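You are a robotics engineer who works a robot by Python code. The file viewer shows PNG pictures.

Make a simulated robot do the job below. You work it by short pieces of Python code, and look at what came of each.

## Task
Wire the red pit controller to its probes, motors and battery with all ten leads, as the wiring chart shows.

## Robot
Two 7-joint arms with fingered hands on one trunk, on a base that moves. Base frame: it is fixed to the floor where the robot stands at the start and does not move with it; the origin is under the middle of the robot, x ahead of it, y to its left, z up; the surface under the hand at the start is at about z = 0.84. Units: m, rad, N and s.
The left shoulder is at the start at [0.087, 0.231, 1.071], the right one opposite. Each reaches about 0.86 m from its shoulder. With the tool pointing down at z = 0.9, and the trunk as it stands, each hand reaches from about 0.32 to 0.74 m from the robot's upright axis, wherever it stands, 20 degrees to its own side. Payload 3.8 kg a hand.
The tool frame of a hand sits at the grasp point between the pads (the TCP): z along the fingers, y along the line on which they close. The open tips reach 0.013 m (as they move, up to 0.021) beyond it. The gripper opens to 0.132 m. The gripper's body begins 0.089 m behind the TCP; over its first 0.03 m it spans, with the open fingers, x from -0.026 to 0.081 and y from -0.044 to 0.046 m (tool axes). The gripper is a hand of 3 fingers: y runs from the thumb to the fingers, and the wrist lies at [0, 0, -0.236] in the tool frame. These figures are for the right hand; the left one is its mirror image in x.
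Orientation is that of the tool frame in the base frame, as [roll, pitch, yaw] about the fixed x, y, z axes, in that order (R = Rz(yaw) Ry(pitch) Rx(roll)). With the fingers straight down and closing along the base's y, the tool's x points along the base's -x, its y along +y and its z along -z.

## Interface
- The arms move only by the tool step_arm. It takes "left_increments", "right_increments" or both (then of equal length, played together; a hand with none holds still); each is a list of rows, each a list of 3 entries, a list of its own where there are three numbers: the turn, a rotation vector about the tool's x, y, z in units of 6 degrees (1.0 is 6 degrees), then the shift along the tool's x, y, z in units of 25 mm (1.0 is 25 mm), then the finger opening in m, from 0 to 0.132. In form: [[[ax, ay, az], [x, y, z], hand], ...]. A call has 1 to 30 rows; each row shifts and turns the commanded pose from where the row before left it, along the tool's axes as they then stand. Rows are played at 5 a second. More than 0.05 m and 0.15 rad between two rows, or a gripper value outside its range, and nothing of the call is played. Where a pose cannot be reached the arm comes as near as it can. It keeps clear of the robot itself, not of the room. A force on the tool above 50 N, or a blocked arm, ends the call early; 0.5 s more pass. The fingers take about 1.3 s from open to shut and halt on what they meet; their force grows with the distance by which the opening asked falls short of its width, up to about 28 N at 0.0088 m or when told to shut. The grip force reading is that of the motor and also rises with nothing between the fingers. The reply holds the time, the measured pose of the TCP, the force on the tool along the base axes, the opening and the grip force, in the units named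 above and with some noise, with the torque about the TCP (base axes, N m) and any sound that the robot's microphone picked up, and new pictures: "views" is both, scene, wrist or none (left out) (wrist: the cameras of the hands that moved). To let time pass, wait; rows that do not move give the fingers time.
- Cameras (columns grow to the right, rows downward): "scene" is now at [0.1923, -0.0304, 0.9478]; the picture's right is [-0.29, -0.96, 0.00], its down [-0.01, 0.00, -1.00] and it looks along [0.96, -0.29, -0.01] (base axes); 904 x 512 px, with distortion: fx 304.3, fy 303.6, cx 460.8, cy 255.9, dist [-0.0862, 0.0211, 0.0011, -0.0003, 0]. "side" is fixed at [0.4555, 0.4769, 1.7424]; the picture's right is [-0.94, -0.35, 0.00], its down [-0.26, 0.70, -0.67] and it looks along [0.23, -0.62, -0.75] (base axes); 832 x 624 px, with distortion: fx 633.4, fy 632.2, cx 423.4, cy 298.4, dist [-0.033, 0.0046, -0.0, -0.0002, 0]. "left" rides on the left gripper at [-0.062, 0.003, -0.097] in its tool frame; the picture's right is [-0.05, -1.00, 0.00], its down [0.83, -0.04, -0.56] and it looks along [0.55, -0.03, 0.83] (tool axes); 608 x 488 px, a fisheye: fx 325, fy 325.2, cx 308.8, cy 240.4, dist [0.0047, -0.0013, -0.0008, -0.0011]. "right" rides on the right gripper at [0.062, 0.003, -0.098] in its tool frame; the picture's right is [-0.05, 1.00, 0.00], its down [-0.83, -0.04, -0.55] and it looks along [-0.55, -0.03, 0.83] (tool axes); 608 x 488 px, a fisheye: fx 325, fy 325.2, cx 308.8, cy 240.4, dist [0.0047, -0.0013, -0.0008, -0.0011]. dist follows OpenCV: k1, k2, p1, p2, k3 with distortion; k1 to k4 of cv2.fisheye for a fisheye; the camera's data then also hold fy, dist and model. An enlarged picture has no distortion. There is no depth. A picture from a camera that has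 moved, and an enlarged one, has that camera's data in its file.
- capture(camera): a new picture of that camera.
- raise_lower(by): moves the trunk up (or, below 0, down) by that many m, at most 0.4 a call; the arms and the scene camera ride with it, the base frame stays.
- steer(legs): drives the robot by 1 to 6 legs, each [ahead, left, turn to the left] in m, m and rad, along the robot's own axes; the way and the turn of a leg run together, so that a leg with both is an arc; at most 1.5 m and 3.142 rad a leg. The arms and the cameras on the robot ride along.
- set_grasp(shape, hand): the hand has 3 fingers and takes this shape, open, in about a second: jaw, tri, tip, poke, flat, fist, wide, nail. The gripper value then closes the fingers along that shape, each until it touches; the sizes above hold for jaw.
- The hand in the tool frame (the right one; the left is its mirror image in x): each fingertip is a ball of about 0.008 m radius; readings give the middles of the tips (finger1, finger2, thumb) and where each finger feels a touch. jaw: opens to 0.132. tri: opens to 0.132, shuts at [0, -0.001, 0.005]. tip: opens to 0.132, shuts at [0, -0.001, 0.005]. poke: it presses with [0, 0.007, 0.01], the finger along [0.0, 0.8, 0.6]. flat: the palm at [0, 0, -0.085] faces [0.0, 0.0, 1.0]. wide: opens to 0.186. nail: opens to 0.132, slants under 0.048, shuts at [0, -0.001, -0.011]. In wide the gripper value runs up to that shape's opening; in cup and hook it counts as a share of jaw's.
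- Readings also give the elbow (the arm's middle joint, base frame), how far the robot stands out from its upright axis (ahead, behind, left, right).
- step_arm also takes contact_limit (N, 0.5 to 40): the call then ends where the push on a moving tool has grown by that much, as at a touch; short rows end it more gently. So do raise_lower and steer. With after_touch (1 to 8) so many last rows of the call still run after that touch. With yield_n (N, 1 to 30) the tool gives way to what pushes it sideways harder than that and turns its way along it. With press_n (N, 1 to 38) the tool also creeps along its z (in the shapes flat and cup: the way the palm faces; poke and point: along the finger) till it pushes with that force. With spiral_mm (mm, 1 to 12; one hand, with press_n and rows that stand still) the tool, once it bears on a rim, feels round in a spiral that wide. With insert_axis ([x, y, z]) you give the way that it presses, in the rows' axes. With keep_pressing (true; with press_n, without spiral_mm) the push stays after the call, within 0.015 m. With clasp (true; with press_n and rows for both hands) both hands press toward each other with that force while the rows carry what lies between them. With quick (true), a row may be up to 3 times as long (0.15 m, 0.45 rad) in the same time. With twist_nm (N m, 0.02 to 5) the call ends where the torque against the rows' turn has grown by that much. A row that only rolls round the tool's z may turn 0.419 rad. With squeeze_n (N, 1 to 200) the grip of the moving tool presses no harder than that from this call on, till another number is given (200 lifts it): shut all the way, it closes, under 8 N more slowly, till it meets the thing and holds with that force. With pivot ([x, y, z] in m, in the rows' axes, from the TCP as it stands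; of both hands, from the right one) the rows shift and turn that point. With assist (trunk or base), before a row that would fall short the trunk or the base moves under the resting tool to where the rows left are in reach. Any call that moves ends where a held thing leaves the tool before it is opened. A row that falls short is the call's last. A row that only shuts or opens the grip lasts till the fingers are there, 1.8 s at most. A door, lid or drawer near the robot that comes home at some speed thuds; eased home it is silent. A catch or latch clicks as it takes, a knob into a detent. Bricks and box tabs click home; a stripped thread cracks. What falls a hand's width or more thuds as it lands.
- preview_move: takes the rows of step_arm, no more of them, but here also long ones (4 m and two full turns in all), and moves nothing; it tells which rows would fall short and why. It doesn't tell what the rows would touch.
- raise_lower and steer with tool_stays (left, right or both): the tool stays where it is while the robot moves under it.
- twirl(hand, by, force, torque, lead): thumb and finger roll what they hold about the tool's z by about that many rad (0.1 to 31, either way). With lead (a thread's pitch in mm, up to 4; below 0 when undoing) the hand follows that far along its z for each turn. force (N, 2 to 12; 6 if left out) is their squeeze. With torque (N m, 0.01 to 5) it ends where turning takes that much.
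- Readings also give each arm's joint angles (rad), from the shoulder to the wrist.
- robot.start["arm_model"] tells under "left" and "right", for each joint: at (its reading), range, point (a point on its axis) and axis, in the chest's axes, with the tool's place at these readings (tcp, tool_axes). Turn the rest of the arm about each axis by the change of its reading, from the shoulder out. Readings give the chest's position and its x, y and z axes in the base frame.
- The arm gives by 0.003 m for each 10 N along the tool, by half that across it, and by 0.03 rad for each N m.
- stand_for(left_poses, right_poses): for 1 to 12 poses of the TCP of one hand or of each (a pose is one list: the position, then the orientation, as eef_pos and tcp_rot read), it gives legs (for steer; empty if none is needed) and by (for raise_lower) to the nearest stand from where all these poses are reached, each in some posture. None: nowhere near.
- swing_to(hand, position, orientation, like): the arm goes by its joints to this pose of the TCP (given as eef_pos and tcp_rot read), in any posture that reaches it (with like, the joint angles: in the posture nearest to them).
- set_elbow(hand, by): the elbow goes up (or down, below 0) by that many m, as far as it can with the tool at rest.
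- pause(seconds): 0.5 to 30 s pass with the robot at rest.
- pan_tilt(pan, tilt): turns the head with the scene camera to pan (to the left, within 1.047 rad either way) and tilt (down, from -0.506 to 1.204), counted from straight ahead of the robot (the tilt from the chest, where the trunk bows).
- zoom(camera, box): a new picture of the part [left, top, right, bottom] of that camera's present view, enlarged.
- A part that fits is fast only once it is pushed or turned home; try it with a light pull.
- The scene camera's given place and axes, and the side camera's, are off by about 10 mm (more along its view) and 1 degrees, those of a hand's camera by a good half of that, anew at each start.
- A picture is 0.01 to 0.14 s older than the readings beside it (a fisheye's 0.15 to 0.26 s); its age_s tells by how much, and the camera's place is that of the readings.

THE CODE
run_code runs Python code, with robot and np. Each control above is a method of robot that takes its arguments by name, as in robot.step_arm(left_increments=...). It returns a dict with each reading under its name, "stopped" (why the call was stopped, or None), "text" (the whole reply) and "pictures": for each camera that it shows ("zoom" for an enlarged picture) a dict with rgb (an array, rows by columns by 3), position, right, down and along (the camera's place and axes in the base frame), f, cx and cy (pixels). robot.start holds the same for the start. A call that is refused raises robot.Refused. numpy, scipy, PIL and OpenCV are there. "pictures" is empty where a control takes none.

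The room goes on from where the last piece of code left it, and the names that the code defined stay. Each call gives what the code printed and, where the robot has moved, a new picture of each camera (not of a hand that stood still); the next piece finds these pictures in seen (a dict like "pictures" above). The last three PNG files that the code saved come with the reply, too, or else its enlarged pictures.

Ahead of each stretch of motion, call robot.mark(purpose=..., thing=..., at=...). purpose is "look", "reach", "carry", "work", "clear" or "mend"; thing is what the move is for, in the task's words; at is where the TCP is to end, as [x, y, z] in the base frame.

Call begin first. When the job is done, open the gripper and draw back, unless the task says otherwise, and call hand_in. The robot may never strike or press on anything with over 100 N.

Request:
begin()

```text
The code runs in /workdir/runs/start0.
time_s: 0.0
left_eef_pos: [0.3047, 0.0048, 1.2346]
left_tcp_rot: [-3.14, -0.001, 3.14]
left_wrist_force: [-0.1, 0.4, 0.0]
left_torque: [0.0, 0.01, 0.02]
left_width: 0.1323
left_gripper_force: 0.2
left_shape: jaw
left_fingertips: [[-0.0123, 0.0741, 0.005], [0.0124, 0.074, 0.0055], [-0.0001, -0.0749, 0.0045]]
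left_joint angles: [2.927, 0.785, -1.22, 1.429, -0.691, 2.011, 0.009]
left_elbow: [0.2879, 0.2677, 1.3191]
right_eef_pos: [0.2991, -0.4144, 1.1125]
right_tcp_rot: [-3.141, 0.0, -3.14]
right_wrist_force: [-0.2, -0.5, 0.0]
right_torque: [0.01, 0.0, 0.01]
right_width: 0.1319
right_gripper_force: 0.0
right_shape: jaw
right_fingertips: [[0.0119, 0.0733, 0.0048], [-0.0124, 0.0737, 0.0054], [-0.0001, -0.0746, 0.0045]]
right_joint angles: [1.222, 2.56, -0.391, 1.885, -0.674, 1.759, 1.78]
right_elbow: [0.0124, -0.4554, 1.2712]
trunk travel left (down, up): [-0.35, 0.132]
robot x, y, heading: [0.0013, -0.0014, -0.004]
stands out: [0.391, 0.28, 0.335, 0.529]
chest position: [0.0464, -0.0008, 1.049]
chest axes: [[0.874, 0.0, -0.4859], [0.0, 1.0, 0.0], [0.4859, 0.0, 0.874]]
head pan, tilt: [-0.291, 0.012]
at 0 s; pictures: scene, right, left, side
```

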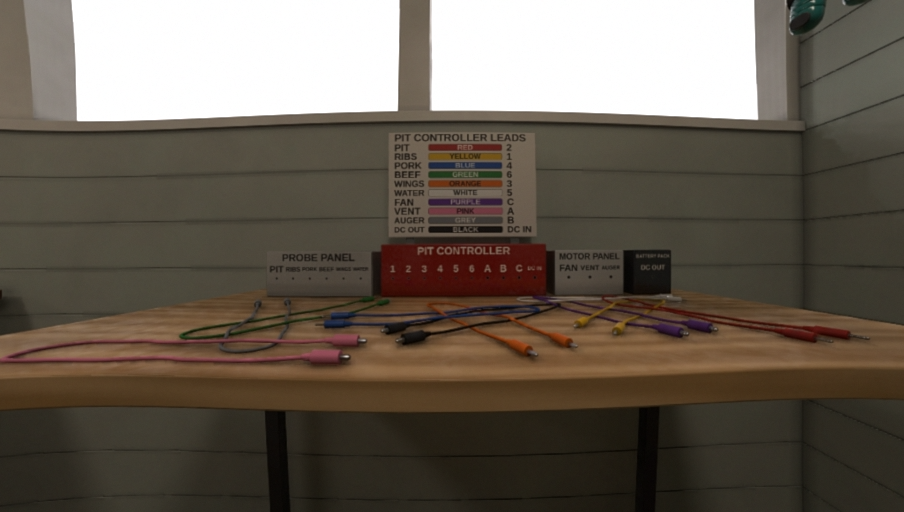

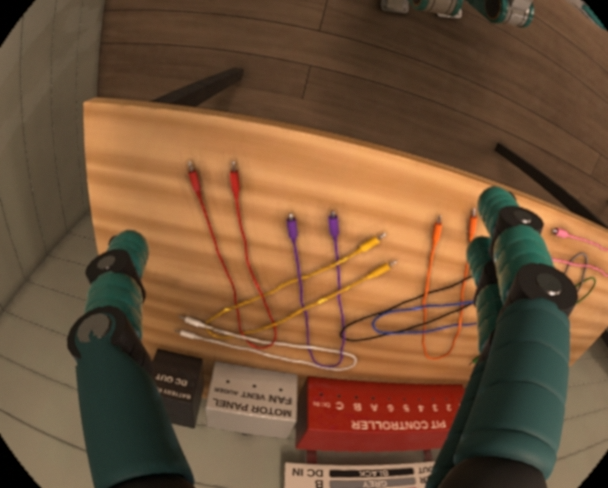

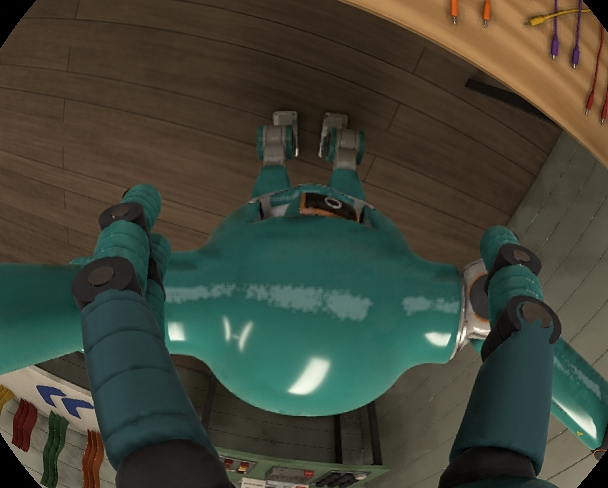

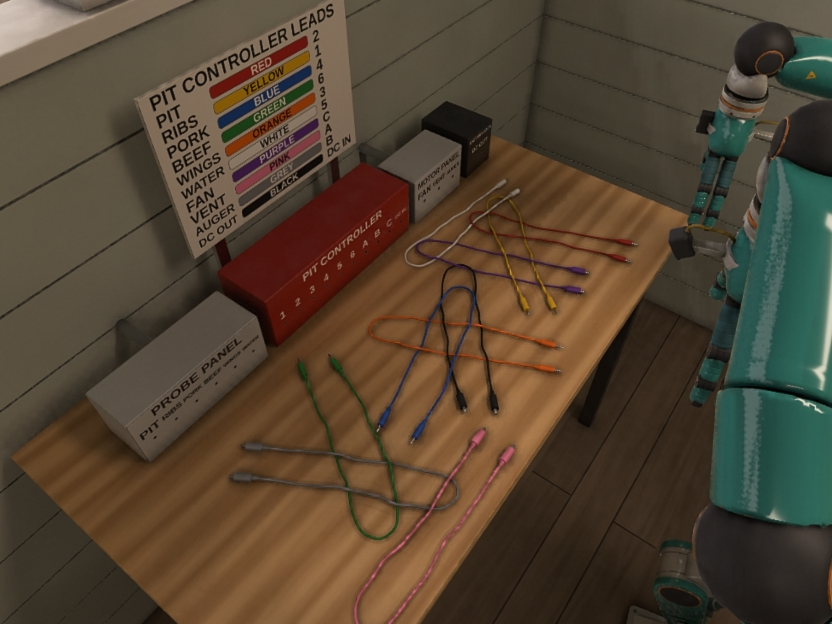

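```python
import numpy as np, cv2
from PIL import Image
print(robot.start.keys())
for k,v in robot.start['pictures'].items():
    print(k,{a:(b if a!='rgb' else b.shape) for a,b in v.items()})
print(robot.start['arm_model'])
z1=robot.zoom(camera='scene',box=[370,120,560,310])
z2=robot.zoom(camera='scene',box=[250,230,400,315])
z3=robot.zoom(camera='scene',box=[535,230,685,315])
print(z1['text'])
print({a:(b if a!='rgb' else b.shape) for a,b in z1['pictures']['zoom'].items()})
```

```text
dict_keys(['stopped', 'text', 'time_s', 'left_eef_pos', 'left_tcp_rot', 'left_wrist_force', 'left_torque', 'left_width', 'left_gripper_force', 'left_shape', 'left_fingertips', 'left_joint angles', 'left_elbow', 'right_eef_pos', 'right_tcp_rot', 'right_wrist_force', 'right_torque', 'right_width', 'right_gripper_force', 'right_shape', 'right_fingertips', 'right_joint angles', 'right_elbow', 'trunk travel left (down, up)', 'robot x, y, heading', 'stands out', 'chest position', 'chest axes', 'head pan, tilt', 'pictures', 'arm_model'])
scene {'position': array([ 0.1923, -0.0304,  0.9478]), 'right': array([-0.2877, -0.9577,  0.    ]), 'down': array([-0.011 ,  0.0033, -0.9999]), 'along': array([ 0.9576, -0.2877, -0.0114]), 'f': 304.3, 'cx': 460.8, 'cy': 255.9, 'fy': 303.6, 'dist': array([-0.0862,  0.0211,  0.0011, -0.0003,  0.    ]), 'model': 'radial', 'age_s': 0.046, 'rgb': (512, 904, 3)}
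right {'position': array([ 0.2372, -0.4111,  1.2099]), 'right': array([0.0529, 0.9986, 0.0017]), 'down': array([ 0.8301, -0.045 ,  0.5558]), 'along': array([ 0.555 , -0.028 , -0.8313]), 'f': 325.0, 'cx': 308.8, 'cy': 240.4, 'fy': 325.2, 'dist': array([ 0.0047, -0.0013, -0.0008, -0.0011]), 'model': 'fisheye', 'age_s': 0.211, 'rgb': (488, 608, 3)}
left {'position': array([0.3671, 0.0084, 1.3309]), 'right': array([ 5.230e-02, -9.986e-01,  5.000e-04]), 'down': array([-0.8318, -0.0432,  0.5534]), 'along': array([-0.5526, -0.0293, -0.8329]), 'f': 325.0, 'cx': 308.8, 'cy': 240.4, 'fy': 325.2, 'dist': array([ 0.0047, -0.0013, -0.0008, -0.0011]), 'model': 'fisheye', 'age_s': 0.168, 'rgb': (488, 608, 3)}
side {'position': array([0.4555, 0.4769, 1.7424]), 'right': array([-0.9378, -0.3472,  0.    ]), 'down': array([-0.2589,  0.6991, -0.6665]), 'along': array([ 0.2314, -0.625 , -0.7455]), 'f': 633.4, 'cx': 423.4, 'cy': 298.4, 'fy': 632.2, 'dist': array([-0.033 ,  0.0046, -0.    , -0.0002,  0.    ]), 'model': 'radial', 'age_s': 0.097, 'rgb': (624, 832, 3)}
{'left': {'at': [2.92674, 0.78592, -1.21911, 1.42908, -0.69115, 2.00992, 0.00942], 'range': [[-1.15192, 2.96706], [-0.40143, 2.56563], [-2.56563, 2.56563], [0.03491, 2.51327], [-2.86234, 2.86234], [-2.00713, 2.00713], [-3.00197, 3.00197]], 'point': [[0.02, 0.1739, 0.0], [0.0243, 0.231, 0.0385], [0.0426, 0.2494, 0.1317], [0.0779, 0.2647, 0.356], [0.0641, 0.188, 0.4183], [0.0208, 0.0049, 0.4927], [0.0475, 0.0048, 0.4446]], 'axis': [[0.0, -0.9553, -0.2955], [-0.977, -0.063, 0.2036], [-0.1885, -0.1908, -0.9634], [0.9515, -0.2783, -0.131], [0.214, 0.905, -0.3677], [0.874, -0.0093, 0.4859], [-0.4859, 0.0002, 0.874]], 'slides': [False, False, False, False, False, False, False], 'tcp': [0.1356, 0.0048, 0.2861], 'tool_axes': [[-0.874, -0.0002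, -0.4859], [0.0, 1.0, -0.0003], [0.4859, -0.0002, -0.874]]}, 'right': {'at': [1.2226, 2.56005, -0.39113, 1.88583, -0.67405, 1.75894, 1.78076], 'range': [[-1.15192, 2.96706], [-0.40143, 2.56563], [-2.56563, 2.56563], [0.03491, 2.51327], [-2.86234, 2.86234], [-2.00713, 2.00713], [-3.00197, 3.00197]], 'point': [[0.02, -0.1739, 0.0], [0.0392, -0.2389, 0.0128], [-0.0186, -0.3041, 0.0549], [-0.136, -0.4561, 0.177], [-0.0762, -0.4556, 0.2568], [0.0752, -0.4143, 0.3846], [0.102, -0.4143, 0.3365]], 'axis': [[0.0, -0.9553, 0.2955], [-0.3413, -0.2778, -0.898], [-0.5977, -0.6732, 0.4354], [-0.5405, 0.7395, 0.4013], [0.7481, 0.2043, 0.6313], [-0.1821, 0.9781, -0.1007], [0.4869, 0.0007, -0.8735]], 'slides': [False, False, False, False, False, False, False], 'tcp': [0.1903, -0.4141, 0.1781], 'tool_axes': [[-0.8735, 0.0004, -0.4869], [0.0, 1.0, 0.0008], [0.4869, 0.0007, -0.8735]]}}
2.63 times; it has an f, cx and cy of its own
{'position': array([ 0.1923, -0.0304,  0.9478]), 'right': array([-0.2877, -0.9577,  0.    ]), 'down': array([-0.011 ,  0.0033, -0.9999]), 'along': array([ 0.9576, -0.2877, -0.0114]), 'f': 800.8, 'cx': 440.2, 'cy': 368.6, 'age_s': 0.046, 'rgb': (513, 904, 3)}
at 0 s; pictures: 002_zoom.png, 003_zoom.png, 004_zoom.png
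```

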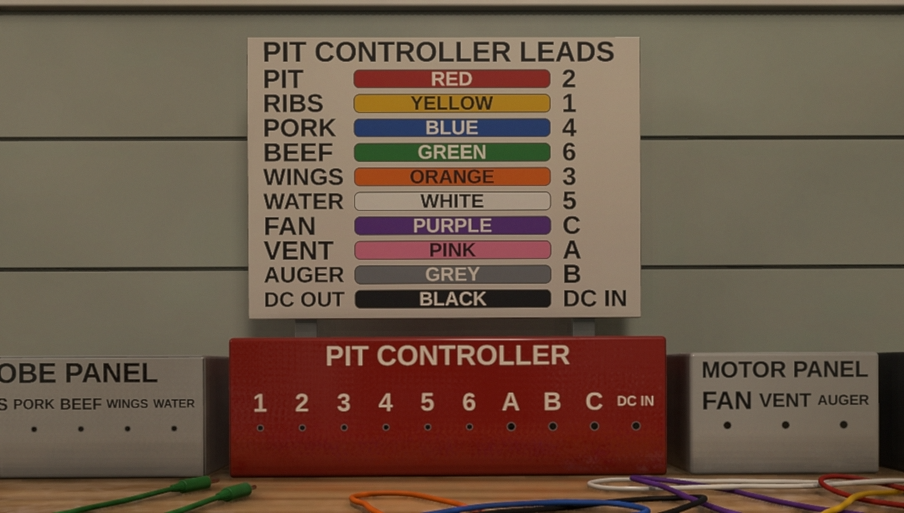

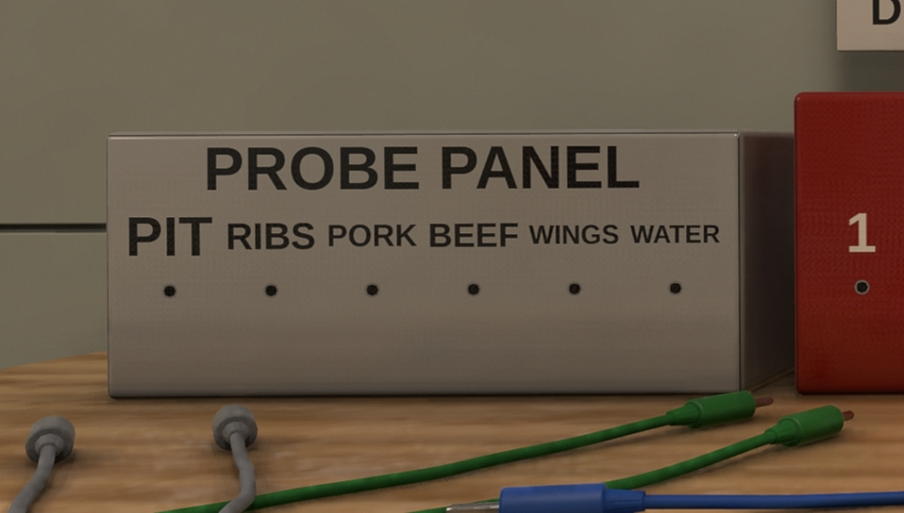

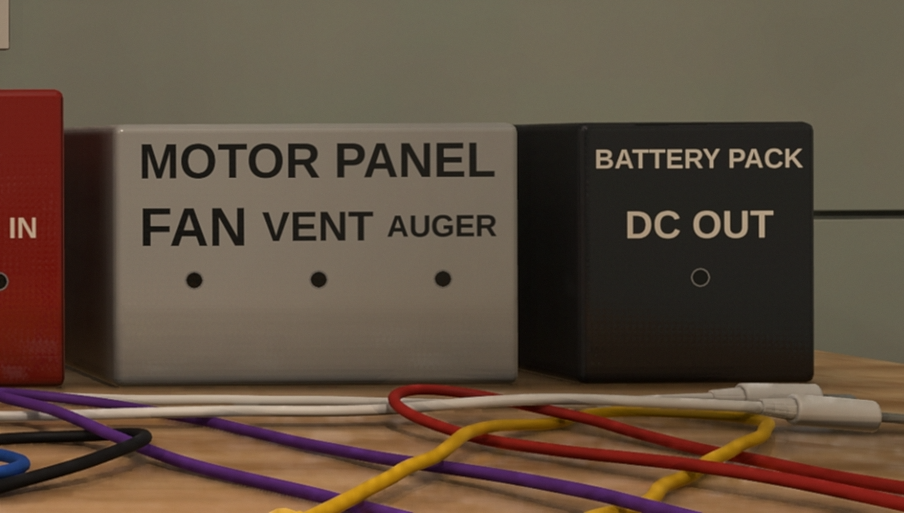

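```python
S0=robot.start
za=robot.zoom(camera='side',box=[390,160,660,360])
zb=robot.zoom(camera='side',box=[340,250,590,480])
zc=robot.zoom(camera='side',box=[210,340,550,624])
```

```text
at 0 s; pictures: 005_zoom.png, 006_zoom.png, 007_zoom.png
```

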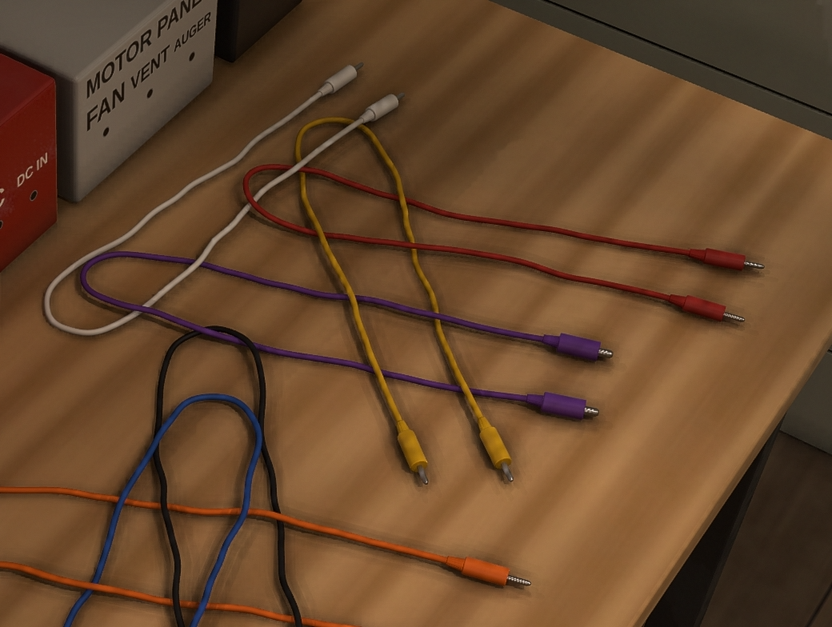

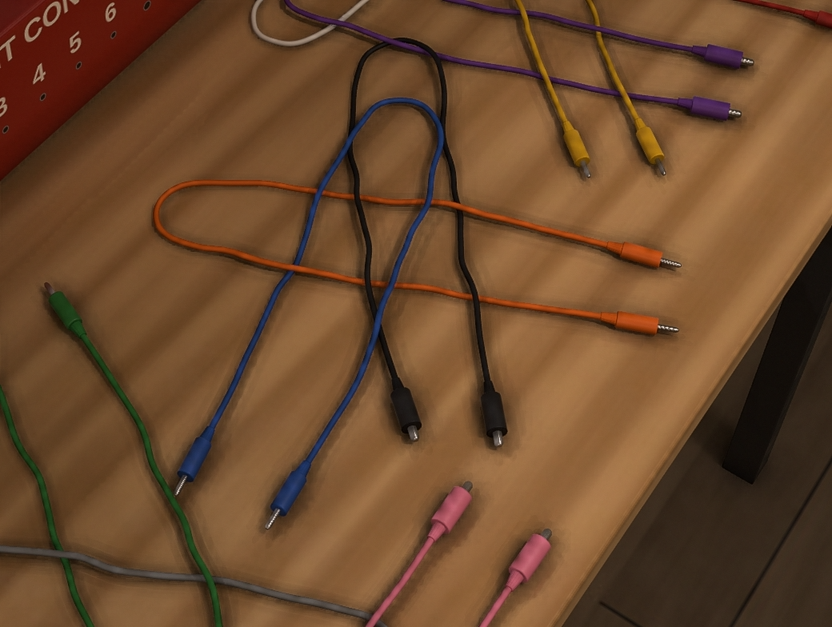

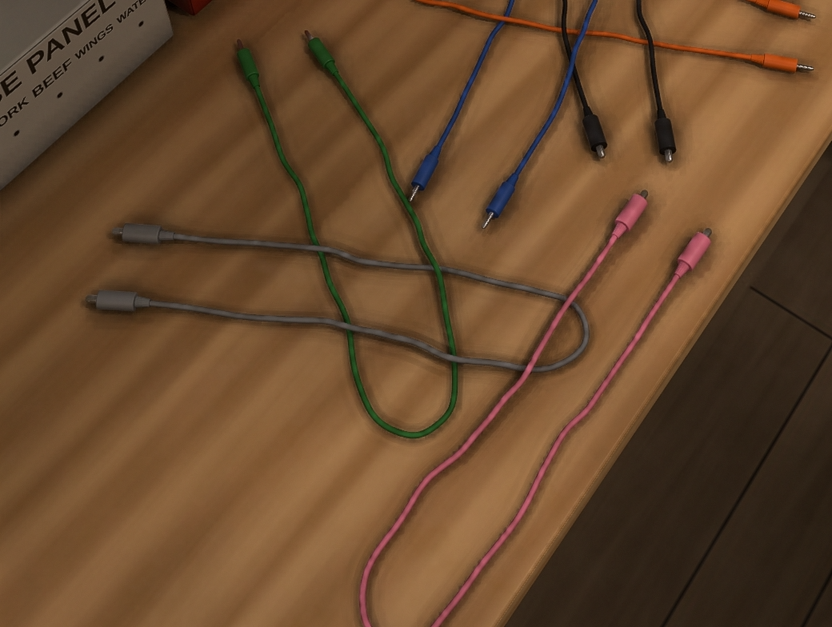

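```python
lib = r'''
import numpy as np, cv2
from PIL import Image
from scipy.spatial.transform import Rotation as Rot
from scipy.optimize import least_squares
np.set_printoptions(precision=4,suppress=True,linewidth=160)
def camR(c):
    M=np.array([c['right'],c['down'],c['along']],float)
    u,s,vt=np.linalg.svd(M); return u@vt   # world->cam
def proj(c,P):
    P=np.atleast_2d(np.array(P,float)); q=(P-c['position'])@camR(c).T
    f=c['f']; fy=c.get('fy',f); m=c.get('model',None)
    if m=='fisheye':
        r=np.hypot(q[:,0],q[:,1]); th=np.arctan2(r,q[:,2]); k=c['dist']
        td=th*(1+k[0]*th**2+k[1]*th**4+k[2]*th**6+k[3]*th**8)
        x=q[:,0]/np.maximum(r,1e-12)*td; y=q[:,1]/np.maximum(r,1e-12)*td
    else:
        x=q[:,0]/q[:,2]; y=q[:,1]/q[:,2]
        if m=='radial':
            k1,k2,p1,p2,k3=c['dist']; r2=x*x+y*y; g=1+k1*r2+k2*r2**2+k3*r2**3
            x,y=x*g+2*p1*x*y+p2*(r2+2*x*x), y*g+p1*(r2+2*y*y)+2*p2*x*y
    return np.stack([f*x+c['cx'],fy*y+c['cy']],1)
def ray(c,uv):
    uv=np.atleast_2d(np.array(uv,float)); f=c['f']; fy=c.get('fy',f); m=c.get('model',None)
    x=(uv[:,0]-c['cx'])/f; y=(uv[:,1]-c['cy'])/fy
    if m=='fisheye':
        td=np.hypot(x,y); th=td.copy(); k=c['dist']
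        for _ in range(20): th=td/(1+k[0]*th**2+k[1]*th**4+k[2]*th**6+k[3]*th**8)
        s=np.sin(th)/np.maximum(td,1e-12); d=np.stack([x*s,y*s,np.cos(th)],1)
    else:
        if m=='radial':
            k1,k2,p1,p2,k3=c['dist']; x0,y0=x.copy(),y.copy()
            for _ in range(40):
                r2=x*x+y*y; g=1+k1*r2+k2*r2**2+k3*r2**3
                x,y=(x0-2*p1*x*y-p2*(r2+2*x*x))/g,(y0-p1*(r2+2*y*y)-2*p2*x*y)/g
        d=np.stack([x,y,np.ones_like(x)],1); d/=np.linalg.norm(d,axis=1,keepdims=True)
    return d@camR(c)
def onplane(c,uv,p0,n):
    d=ray(c,uv); n=np.array(n,float); t=((np.array(p0)-c['position'])@n)/(d@n)
    return c['position']+d*t[:,None]
def onz(c,uv,z): return onplane(c,uv,[0,0,z],[0,0,1])
def tri(obs):
    A=np.zeros((3,3)); b=np.zeros(3); L=[]
    for c,uv in obs:
        d=ray(c,uv)[0]; M=np.eye(3)-np.outer(d,d); A+=M; b+=M@c['position']; L.append((M,c['position']))
    p=np.linalg.solve(A,b); return p,[float(np.linalg.norm(M@(p-o))) for M,o in L]
def save(img,name,scale=1,gain=1.0):
    a=np.clip(np.asarray(img,float)*gain,0,255).astype(np.uint8)
    if scale!=1: a=cv2.resize(a,None,fx=scale,fy=scale,interpolation=cv2.INTER_CUBIC)
    Image.fromarray(a).save(name)
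def info(c): return {a:(b if a!='rgb' else b.shape) for a,b in c.items()}
'''
open('lib0.py','w').write(lib); exec(lib)
def Z(cam,box): return robot.zoom(camera=cam,box=[int(round(b)) for b in box])['pictures']['zoom']
sc_probe=z2['pictures']['zoom']; sc_motor=z3['pictures']['zoom']; sc_mid=z1['pictures']['zoom']
print(info(sc_probe)); print(info(sc_motor))
sd_probe=Z('side',[130,360,270,465])
sd_ctrl=Z('side',[260,200,420,345])
sd_motor=Z('side',[385,125,525,230])
for c in (sd_probe,sd_ctrl,sd_motor): print(info(c))
```

```text
{'position': array([ 0.1923, -0.0304,  0.9478]), 'right': array([-0.2877, -0.9577,  0.    ]), 'down': array([-0.011 ,  0.0033, -0.9999]), 'along': array([ 0.9576, -0.2877, -0.0114]), 'f': 1733.1, 'cx': 1251.4, 'cy': 158.7, 'age_s': 0.046, 'rgb': (513, 904, 3)}
{'position': array([ 0.1923, -0.0304,  0.9478]), 'right': array([-0.2877, -0.9577,  0.    ]), 'down': array([-0.011 ,  0.0033, -0.9999]), 'along': array([ 0.9576, -0.2877, -0.0114]), 'f': 1712.0, 'cx': -419.6, 'cy': 159.3, 'age_s': 0.046, 'rgb': (513, 904, 3)}
{'position': array([0.4555, 0.4769, 1.7424]), 'right': array([-0.9378, -0.3472,  0.    ]), 'down': array([-0.2589,  0.6991, -0.6665]), 'along': array([ 0.2314, -0.625 , -0.7455]), 'f': 3702.2, 'cx': 1730.1, 'cy': -359.6, 'age_s': 0.097, 'rgb': (627, 832, 3)}
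{'position': array([0.4555, 0.4769, 1.7424]), 'right': array([-0.9378, -0.3472,  0.    ]), 'down': array([-0.2589,  0.6991, -0.6665]), 'along': array([ 0.2314, -0.625 , -0.7455]), 'f': 2726.7, 'cx': 775.9, 'cy': 425.6, 'age_s': 0.097, 'rgb': (627, 832, 3)}
{'position': array([0.4555, 0.4769, 1.7424]), 'right': array([-0.9378, -0.3472,  0.    ]), 'down': array([-0.2589,  0.6991, -0.6665]), 'along': array([ 0.2314, -0.625 , -0.7455]), 'f': 3752.0, 'cx': 227.9, 'cy': 1032.8, 'age_s': 0.097, 'rgb': (627, 832, 3)}
at 0 s; pictures: 008_zoom.png, 009_zoom.png, 010_zoom.png
```

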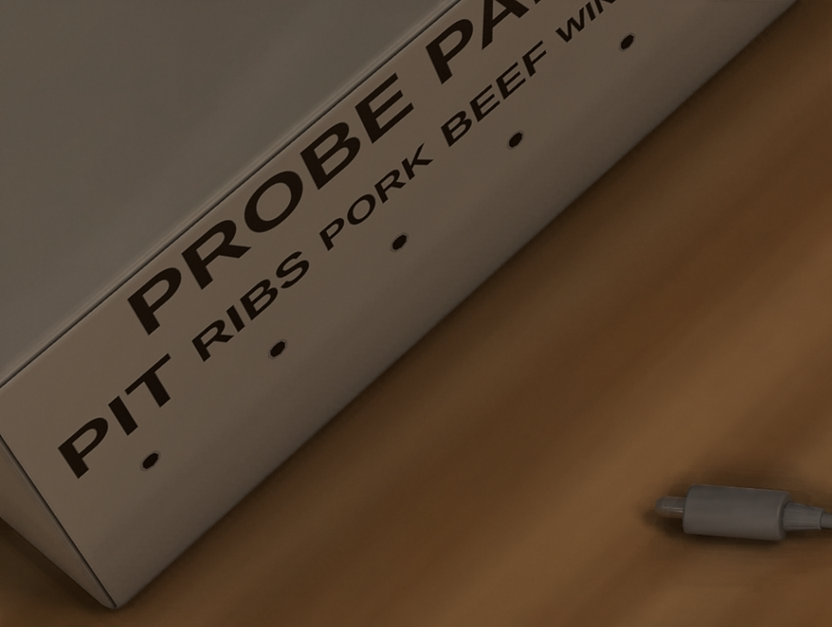

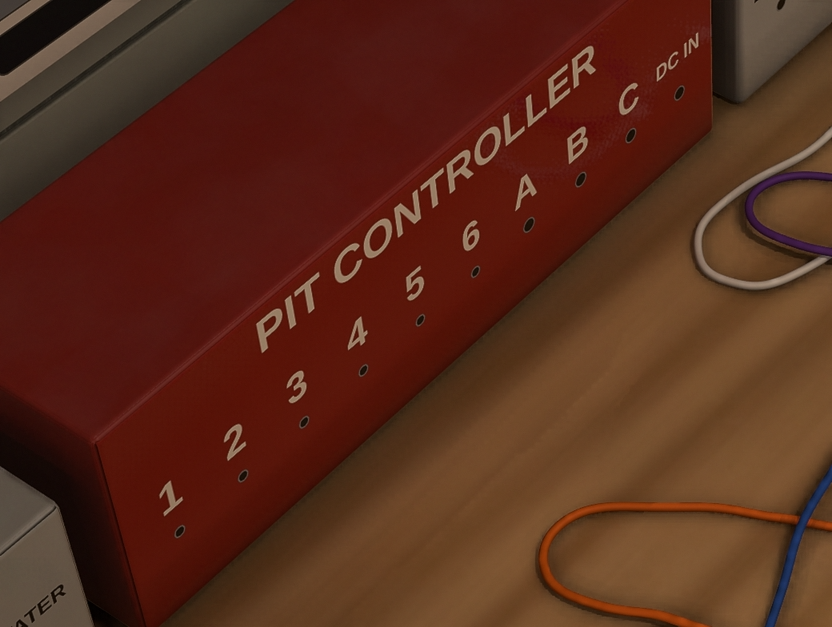

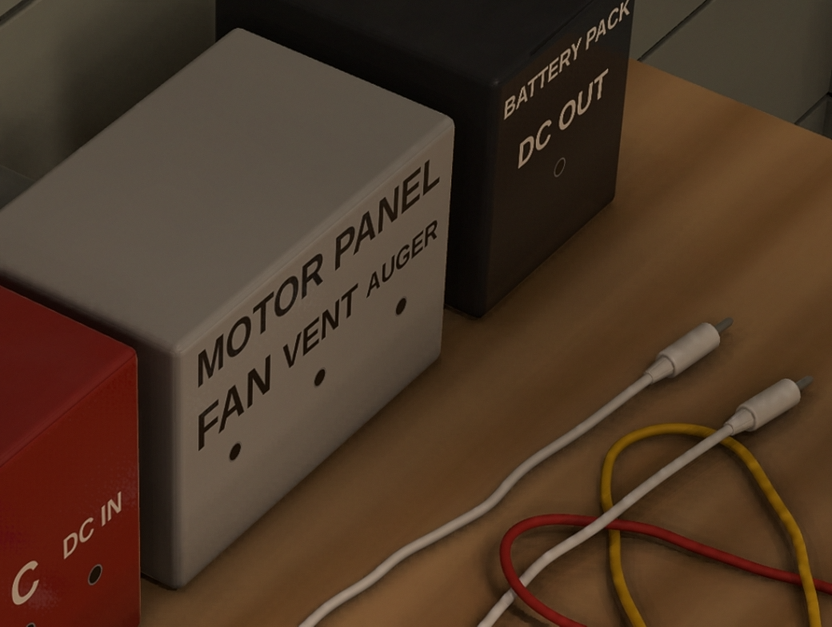

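```python
def refine(c,uv,rad=9):
    g=c['rgb'].astype(float).max(2); u,v=uv
    for _ in range(3):
        x0,y0=int(round(u))-rad,int(round(v))-rad
        p=g[y0:y0+2*rad+1,x0:x0+2*rad+1]; yy,xx=np.mgrid[0:p.shape[0],0:p.shape[1]]
        lo=np.percentile(p,3); hi=np.median(np.concatenate([p[0],p[-1],p[:,0],p[:,-1]]))
        w=np.clip(((lo+hi)/2-p)/((hi-lo)/2+1e-6),0,0.5)
        u=x0+(w*xx).sum()/w.sum(); v=y0+(w*yy).sum()/w.sum()
    return (u,v)
sc_c1=Z('scene',[375,235,470,300]); sc_c2=Z('scene',[455,235,555,300])
sd_p2=Z('side',[190,320,300,405])
save(sc_c1['rgb'],'a.png'); save(sc_c2['rgb'],'b.png'); save(sd_p2['rgb'],'c.png',gain=1.5)
print(info(sc_c1),info(sc_c2),info(sd_p2))
```

```text
{'position': array([ 0.1923, -0.0304,  0.9478]), 'right': array([-0.2877, -0.9577,  0.    ]), 'down': array([-0.011 ,  0.0033, -0.9999]), 'along': array([ 0.9576, -0.2877, -0.0114]), 'f': 2378.5, 'cx': 753.7, 'cy': 164.8, 'age_s': 0.046, 'rgb': (513, 904, 3)} {'position': array([ 0.1923, -0.0304,  0.9478]), 'right': array([-0.2877, -0.9577,  0.    ]), 'down': array([-0.011 ,  0.0033, -0.9999]), 'along': array([ 0.9576, -0.2877, -0.0114]), 'f': 2372.1, 'cx': 103.5, 'cy': 165.1, 'age_s': 0.046, 'rgb': (513, 904, 3)} {'position': array([0.4555, 0.4769, 1.7424]), 'right': array([-0.9378, -0.3472,  0.    ]), 'down': array([-0.2589,  0.6991, -0.6665]), 'along': array([ 0.2314, -0.625 , -0.7455]), 'f': 4633.7, 'cx': 1725.9, 'cy': -158.5, 'age_s': 0.097, 'rgb': (627, 832, 3)}
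at 0 s; pictures: a.png, b.png, c.png
```

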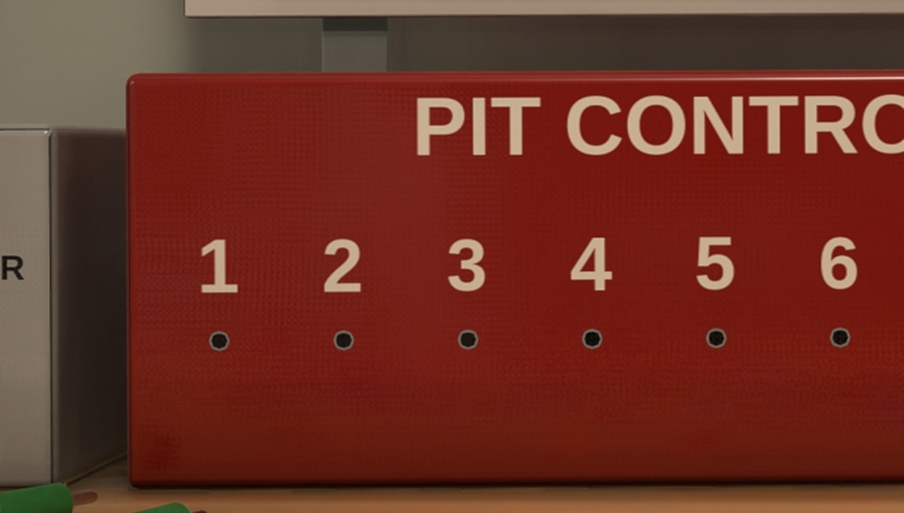

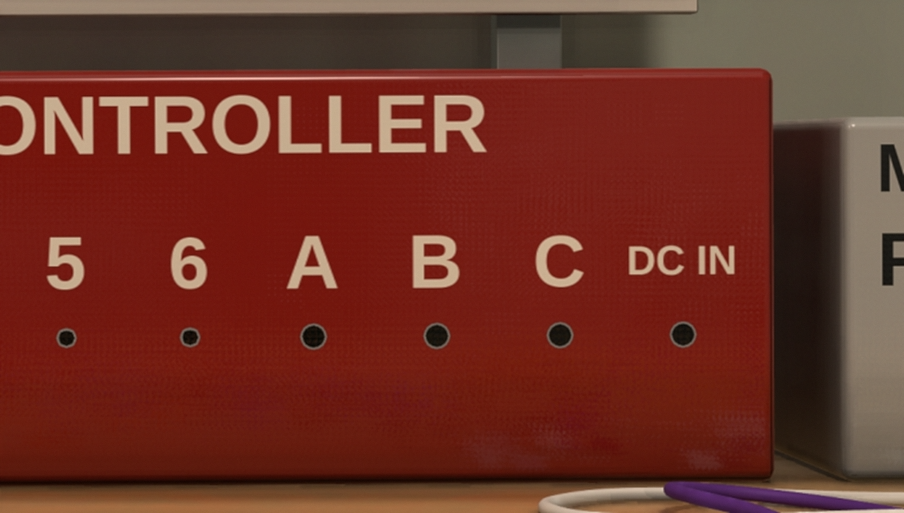

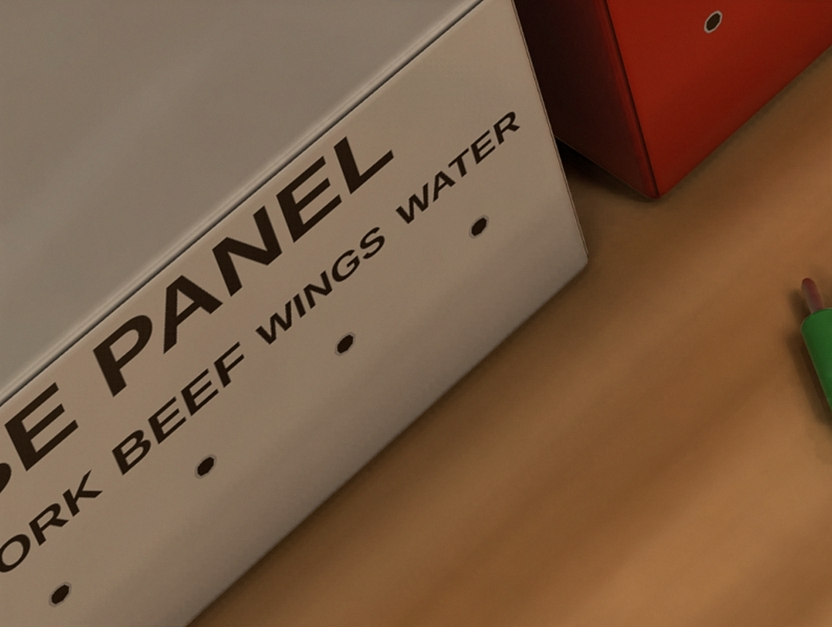

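```python
names=['PIT','RIBS','PORK','BEEF','WINGS','WATER','1','2','3','4','5','6','A','B','C','DCIN','FAN','VENT','AUGER','DCOUT']
obs_sc={}; obs_sd={}
for n,uv in zip(names[:6],[(170,291),(271,290),(372,290),(473,289),(574,289),(675,288)]): obs_sc[n]=(sc_probe,refine(sc_probe,uv))
for n,uv in zip(names[6:12],[(219,341),(343,340),(468,339),(592,338),(716,338),(840,337)]): obs_sc[n]=(sc_c1,refine(sc_c1,uv,13))
for n,uv in zip(names[12:16],[(313,336),(436,336),(560,335),(683,334)]): obs_sc[n]=(sc_c2,refine(sc_c2,uv,16))
for n,uv in zip(names[16:19],[(194,280),(319,279),(443,279)]): obs_sc[n]=(sc_motor,refine(sc_motor,uv,13))
obs_sc['DCOUT']=(sc_motor,(700,277.3))
for n,uv in zip(names[:5],[(150,461),(277,348),(399,242),(515,140),(627,42)]): obs_sd[n]=(sd_probe,refine(sd_probe,uv,13))
obs_sd['WATER']=(sd_p2,refine(sd_p2,(479,226),15))
for n,uv in zip(names[6:16],[(180,531),(243,476),(304,422),(363,370),(420,320),(475,272),(529,225),(580,179),(631,135),(679,93)]): obs_sd[n]=(sd_ctrl,refine(sd_ctrl,uv,10))
for n,uv in zip(names[16:19],[(235,451),(320,377),(401,306)]): obs_sd[n]=(sd_motor,refine(sd_motor,uv,13))
obs_sd['DCOUT']=(sd_motor,(559.5,167))
prev=None
for n in names:
    p,e=tri([obs_sc[n],obs_sd[n]]); print(n,np.round(obs_sc[n][1],1),np.round(obs_sd[n][1],1),p,np.round(e,4), None if prev is None else round(np.linalg.norm(p-prev),4)); prev=p
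r1=Z('right',[160,140,420,380]); r2=Z('right',[160,290,480,450]); r3=Z('right',[330,170,608,400])
save(r1['rgb'],'a.png'); save(r2['rgb'],'b.png',gain=1.4); save(r3['rgb'],'c.png')
print(info(r1))
```

```text
PIT [169.2 290.7] [150.  460.4] [0.9973 0.1802 0.8908] [0.0102 0.0102] None
RIBS [270.7 290.2] [277.3 348.7] [0.9864 0.1411 0.891 ] [0.0101 0.0101] 0.0406
PORK [371.8 289.5] [399.  241.9] [0.9755 0.102  0.8911] [0.0098 0.0098] 0.0406
BEEF [473.  288.9] [515.1 139.5] [0.9649 0.0628 0.8913] [0.0096 0.0096] 0.0406
WINGS [574.1 288.3] [626.6  41.7] [0.9541 0.0235 0.8913] [0.0093 0.0093] 0.0407
WATER [674.9 287.7] [478.5 226.3] [ 0.9434 -0.0158  0.8914] [0.009 0.009] 0.0407
1 [218.9 340.5] [179.3 531.1] [ 0.9237 -0.089   0.8914] [0.0084 0.0084] 0.0758
2 [343.3 339.9] [242.7 475.4] [ 0.9141 -0.1247  0.8913] [0.008 0.008] 0.037
3 [467.6 339.1] [303.7 421.7] [ 0.9045 -0.1605  0.8912] [0.0076 0.0076] 0.037
4 [591.8 338.4] [362.9 370. ] [ 0.8948 -0.1963  0.8911] [0.0072 0.0072] 0.0371
5 [715.8 337.7] [419.9 319.9] [ 0.8852 -0.2323  0.891 ] [0.0068 0.0068] 0.0372
6 [839.7 337. ] [475.2 271.1] [ 0.8755 -0.2684  0.8909] [0.0064 0.0064] 0.0374
A [313.  336.1] [528.5 224.5] [ 0.8658 -0.3045  0.8907] [0.0058 0.0058] 0.0374
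B [436.4 335.4] [580.4 179.1] [ 0.8559 -0.3406  0.8905] [0.0054 0.0054] 0.0375
C [559.6 334.7] [630.4 135.1] [ 0.8462 -0.3769  0.8904] [0.0049 0.0049] 0.0375
DCIN [682.7 334. ] [678.9  92.5] [ 0.8363 -0.4131  0.8902] [0.0043 0.0043] 0.0376
FAN [193.8 279.8] [234.7 451.2] [ 0.8143 -0.4931  0.8899] [0.0032 0.0032] 0.083
VENT [318.2 279.1] [319.3 377. ] [ 0.8002 -0.5441  0.8897] [0.0025 0.0025] 0.0529
AUGER [442.5 278.4] [400.5 305.9] [ 0.786  -0.5951  0.8895] [0.0018 0.0018] 0.053
DCOUT [700.  277.3] [559.5 167. ] [ 0.756  -0.7009  0.8891] [0.0004 0.0004] 0.11
{'position': array([ 0.2372, -0.4111,  1.2099]), 'right': array([0.0529, 0.9986, 0.0017]), 'down': array([ 0.8301, -0.045 ,  0.5558]), 'along': array([ 0.555 , -0.028 , -0.8313]), 'f': 669.1, 'cx': 353.2, 'cy': 253.3, 'age_s': 0.211, 'rgb': (608, 608, 3)}
at 0 s; pictures: a.png, b.png, c.png
```

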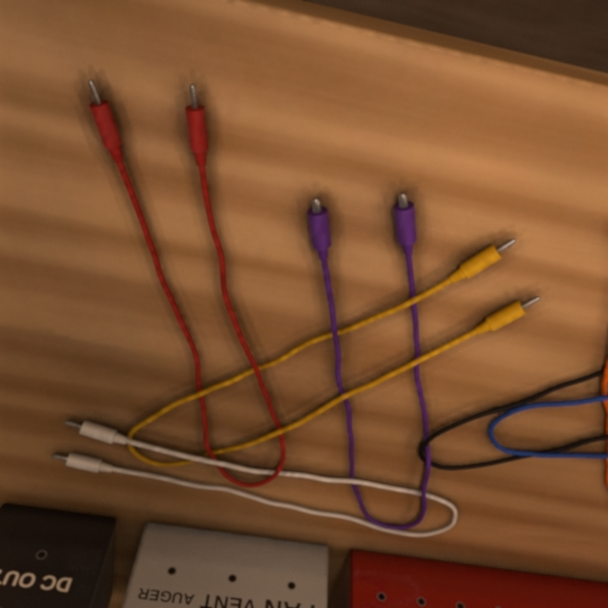

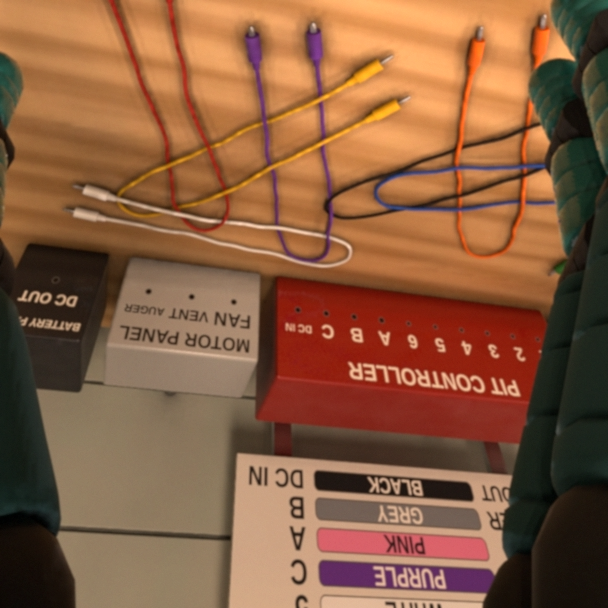

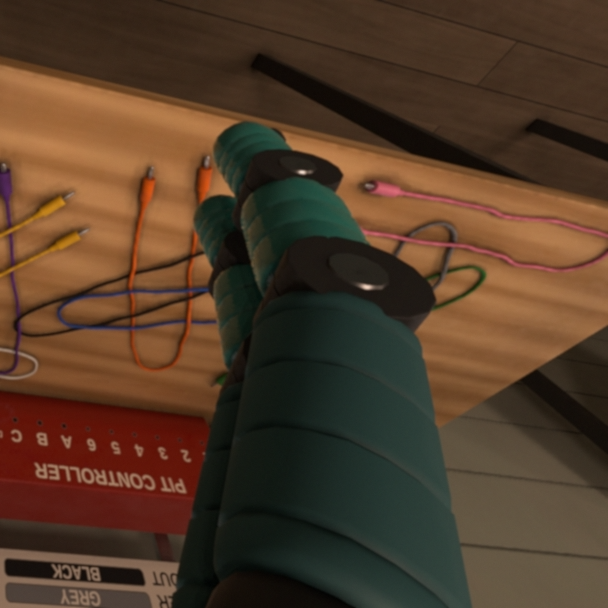

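```python
sdz={}
sdz['a']=Z('side',[510,222,648,326])
sdz['b']=Z('side',[440,320,578,424])
sdz['c']=Z('side',[365,375,525,479])
for k in 'abc': save(sdz[k]['rgb'],k+'.png',gain=1.5); print(info(sdz[k]))
```

```text
{'position': array([0.4555, 0.4769, 1.7424]), 'right': array([-0.9378, -0.3472,  0.    ]), 'down': array([-0.2589,  0.6991, -0.6665]), 'along': array([ 0.2314, -0.625 , -0.7455]), 'f': 3791.4, 'cx': -519.0, 'cy': 460.5, 'age_s': 0.097, 'rgb': (627, 832, 3)}
{'position': array([0.4555, 0.4769, 1.7424]), 'right': array([-0.9378, -0.3472,  0.    ]), 'down': array([-0.2589,  0.6991, -0.6665]), 'along': array([ 0.2314, -0.625 , -0.7455]), 'f': 3796.7, 'cx': -98.8, 'cy': -129.9, 'age_s': 0.097, 'rgb': (627, 832, 3)}
{'position': array([0.4555, 0.4769, 1.7424]), 'right': array([-0.9378, -0.3472,  0.    ]), 'down': array([-0.2589,  0.6991, -0.6665]), 'along': array([ 0.2314, -0.625 , -0.7455]), 'f': 3282.2, 'cx': 303.5, 'cy': -356.0, 'age_s': 0.097, 'rgb': (627, 832, 3)}
at 0 s; pictures: a.png, b.png, c.png
```

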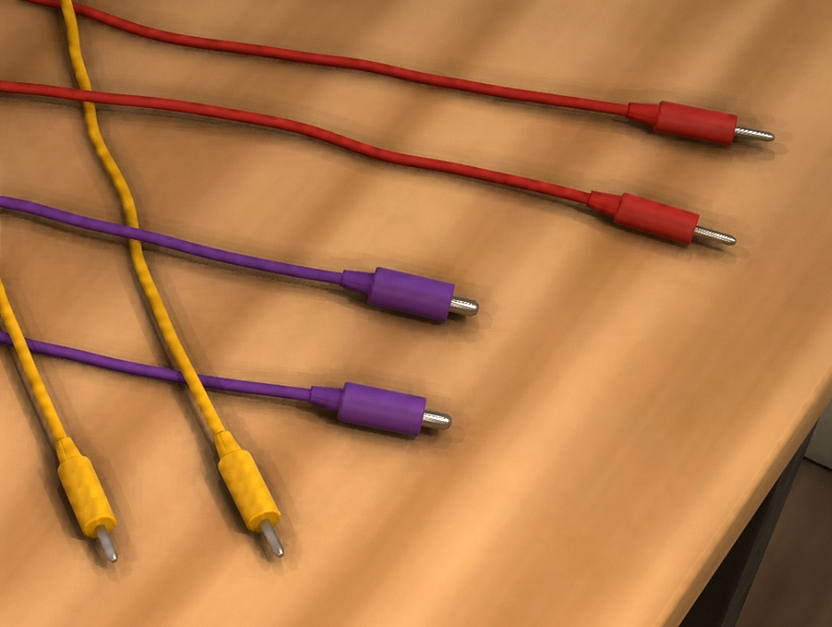

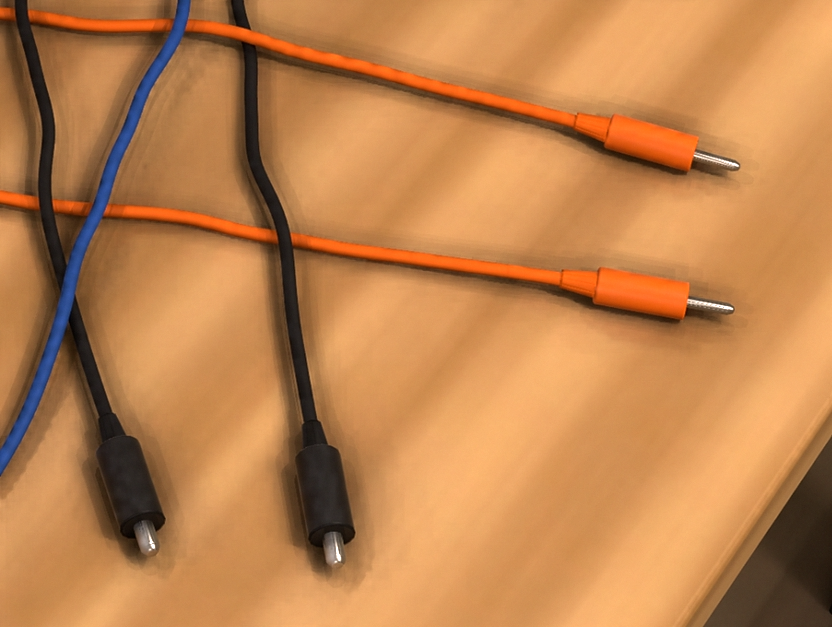

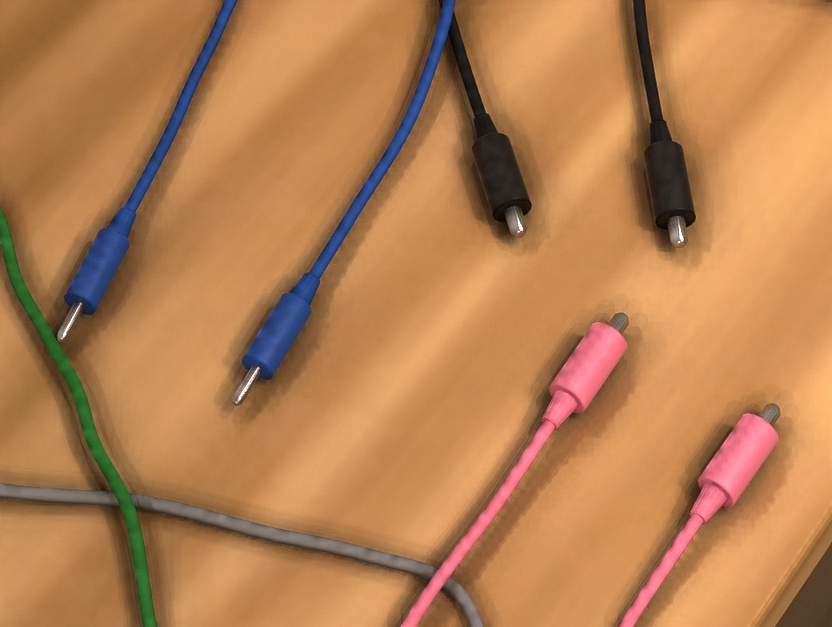

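```python
scz={}
scz['a']=Z('scene',[560,280,730,360])
scz['b']=Z('scene',[730,290,885,370])
scz['c']=Z('scene',[290,290,440,375])
scz['d']=Z('scene',[480,300,630,375])
for k in 'abc': save(scz[k]['rgb'],k+'.png',gain=1.3); print(info(scz[k]))
```

```text
{'position': array([ 0.1923, -0.0304,  0.9478]), 'right': array([-0.2877, -0.9577,  0.    ]), 'down': array([-0.011 ,  0.0033, -0.9999]), 'along': array([ 0.9576, -0.2877, -0.0114]), 'f': 1461.2, 'cx': -481.3, 'cy': -69.6, 'age_s': 0.046, 'rgb': (513, 904, 3)}
{'position': array([ 0.1923, -0.0304,  0.9478]), 'right': array([-0.2877, -0.9577,  0.    ]), 'down': array([-0.011 ,  0.0033, -0.9999]), 'along': array([ 0.9576, -0.2877, -0.0114]), 'f': 1545.7, 'cx': -1456.8, 'cy': -151.5, 'age_s': 0.046, 'rgb': (513, 904, 3)}
{'position': array([ 0.1923, -0.0304,  0.9478]), 'right': array([-0.2877, -0.9577,  0.    ]), 'down': array([-0.011 ,  0.0033, -0.9999]), 'along': array([ 0.9576, -0.2877, -0.0114]), 'f': 1742.7, 'cx': 1019.4, 'cy': -196.1, 'age_s': 0.046, 'rgb': (513, 904, 3)}
at 0 s; pictures: a.png, b.png, c.png
```

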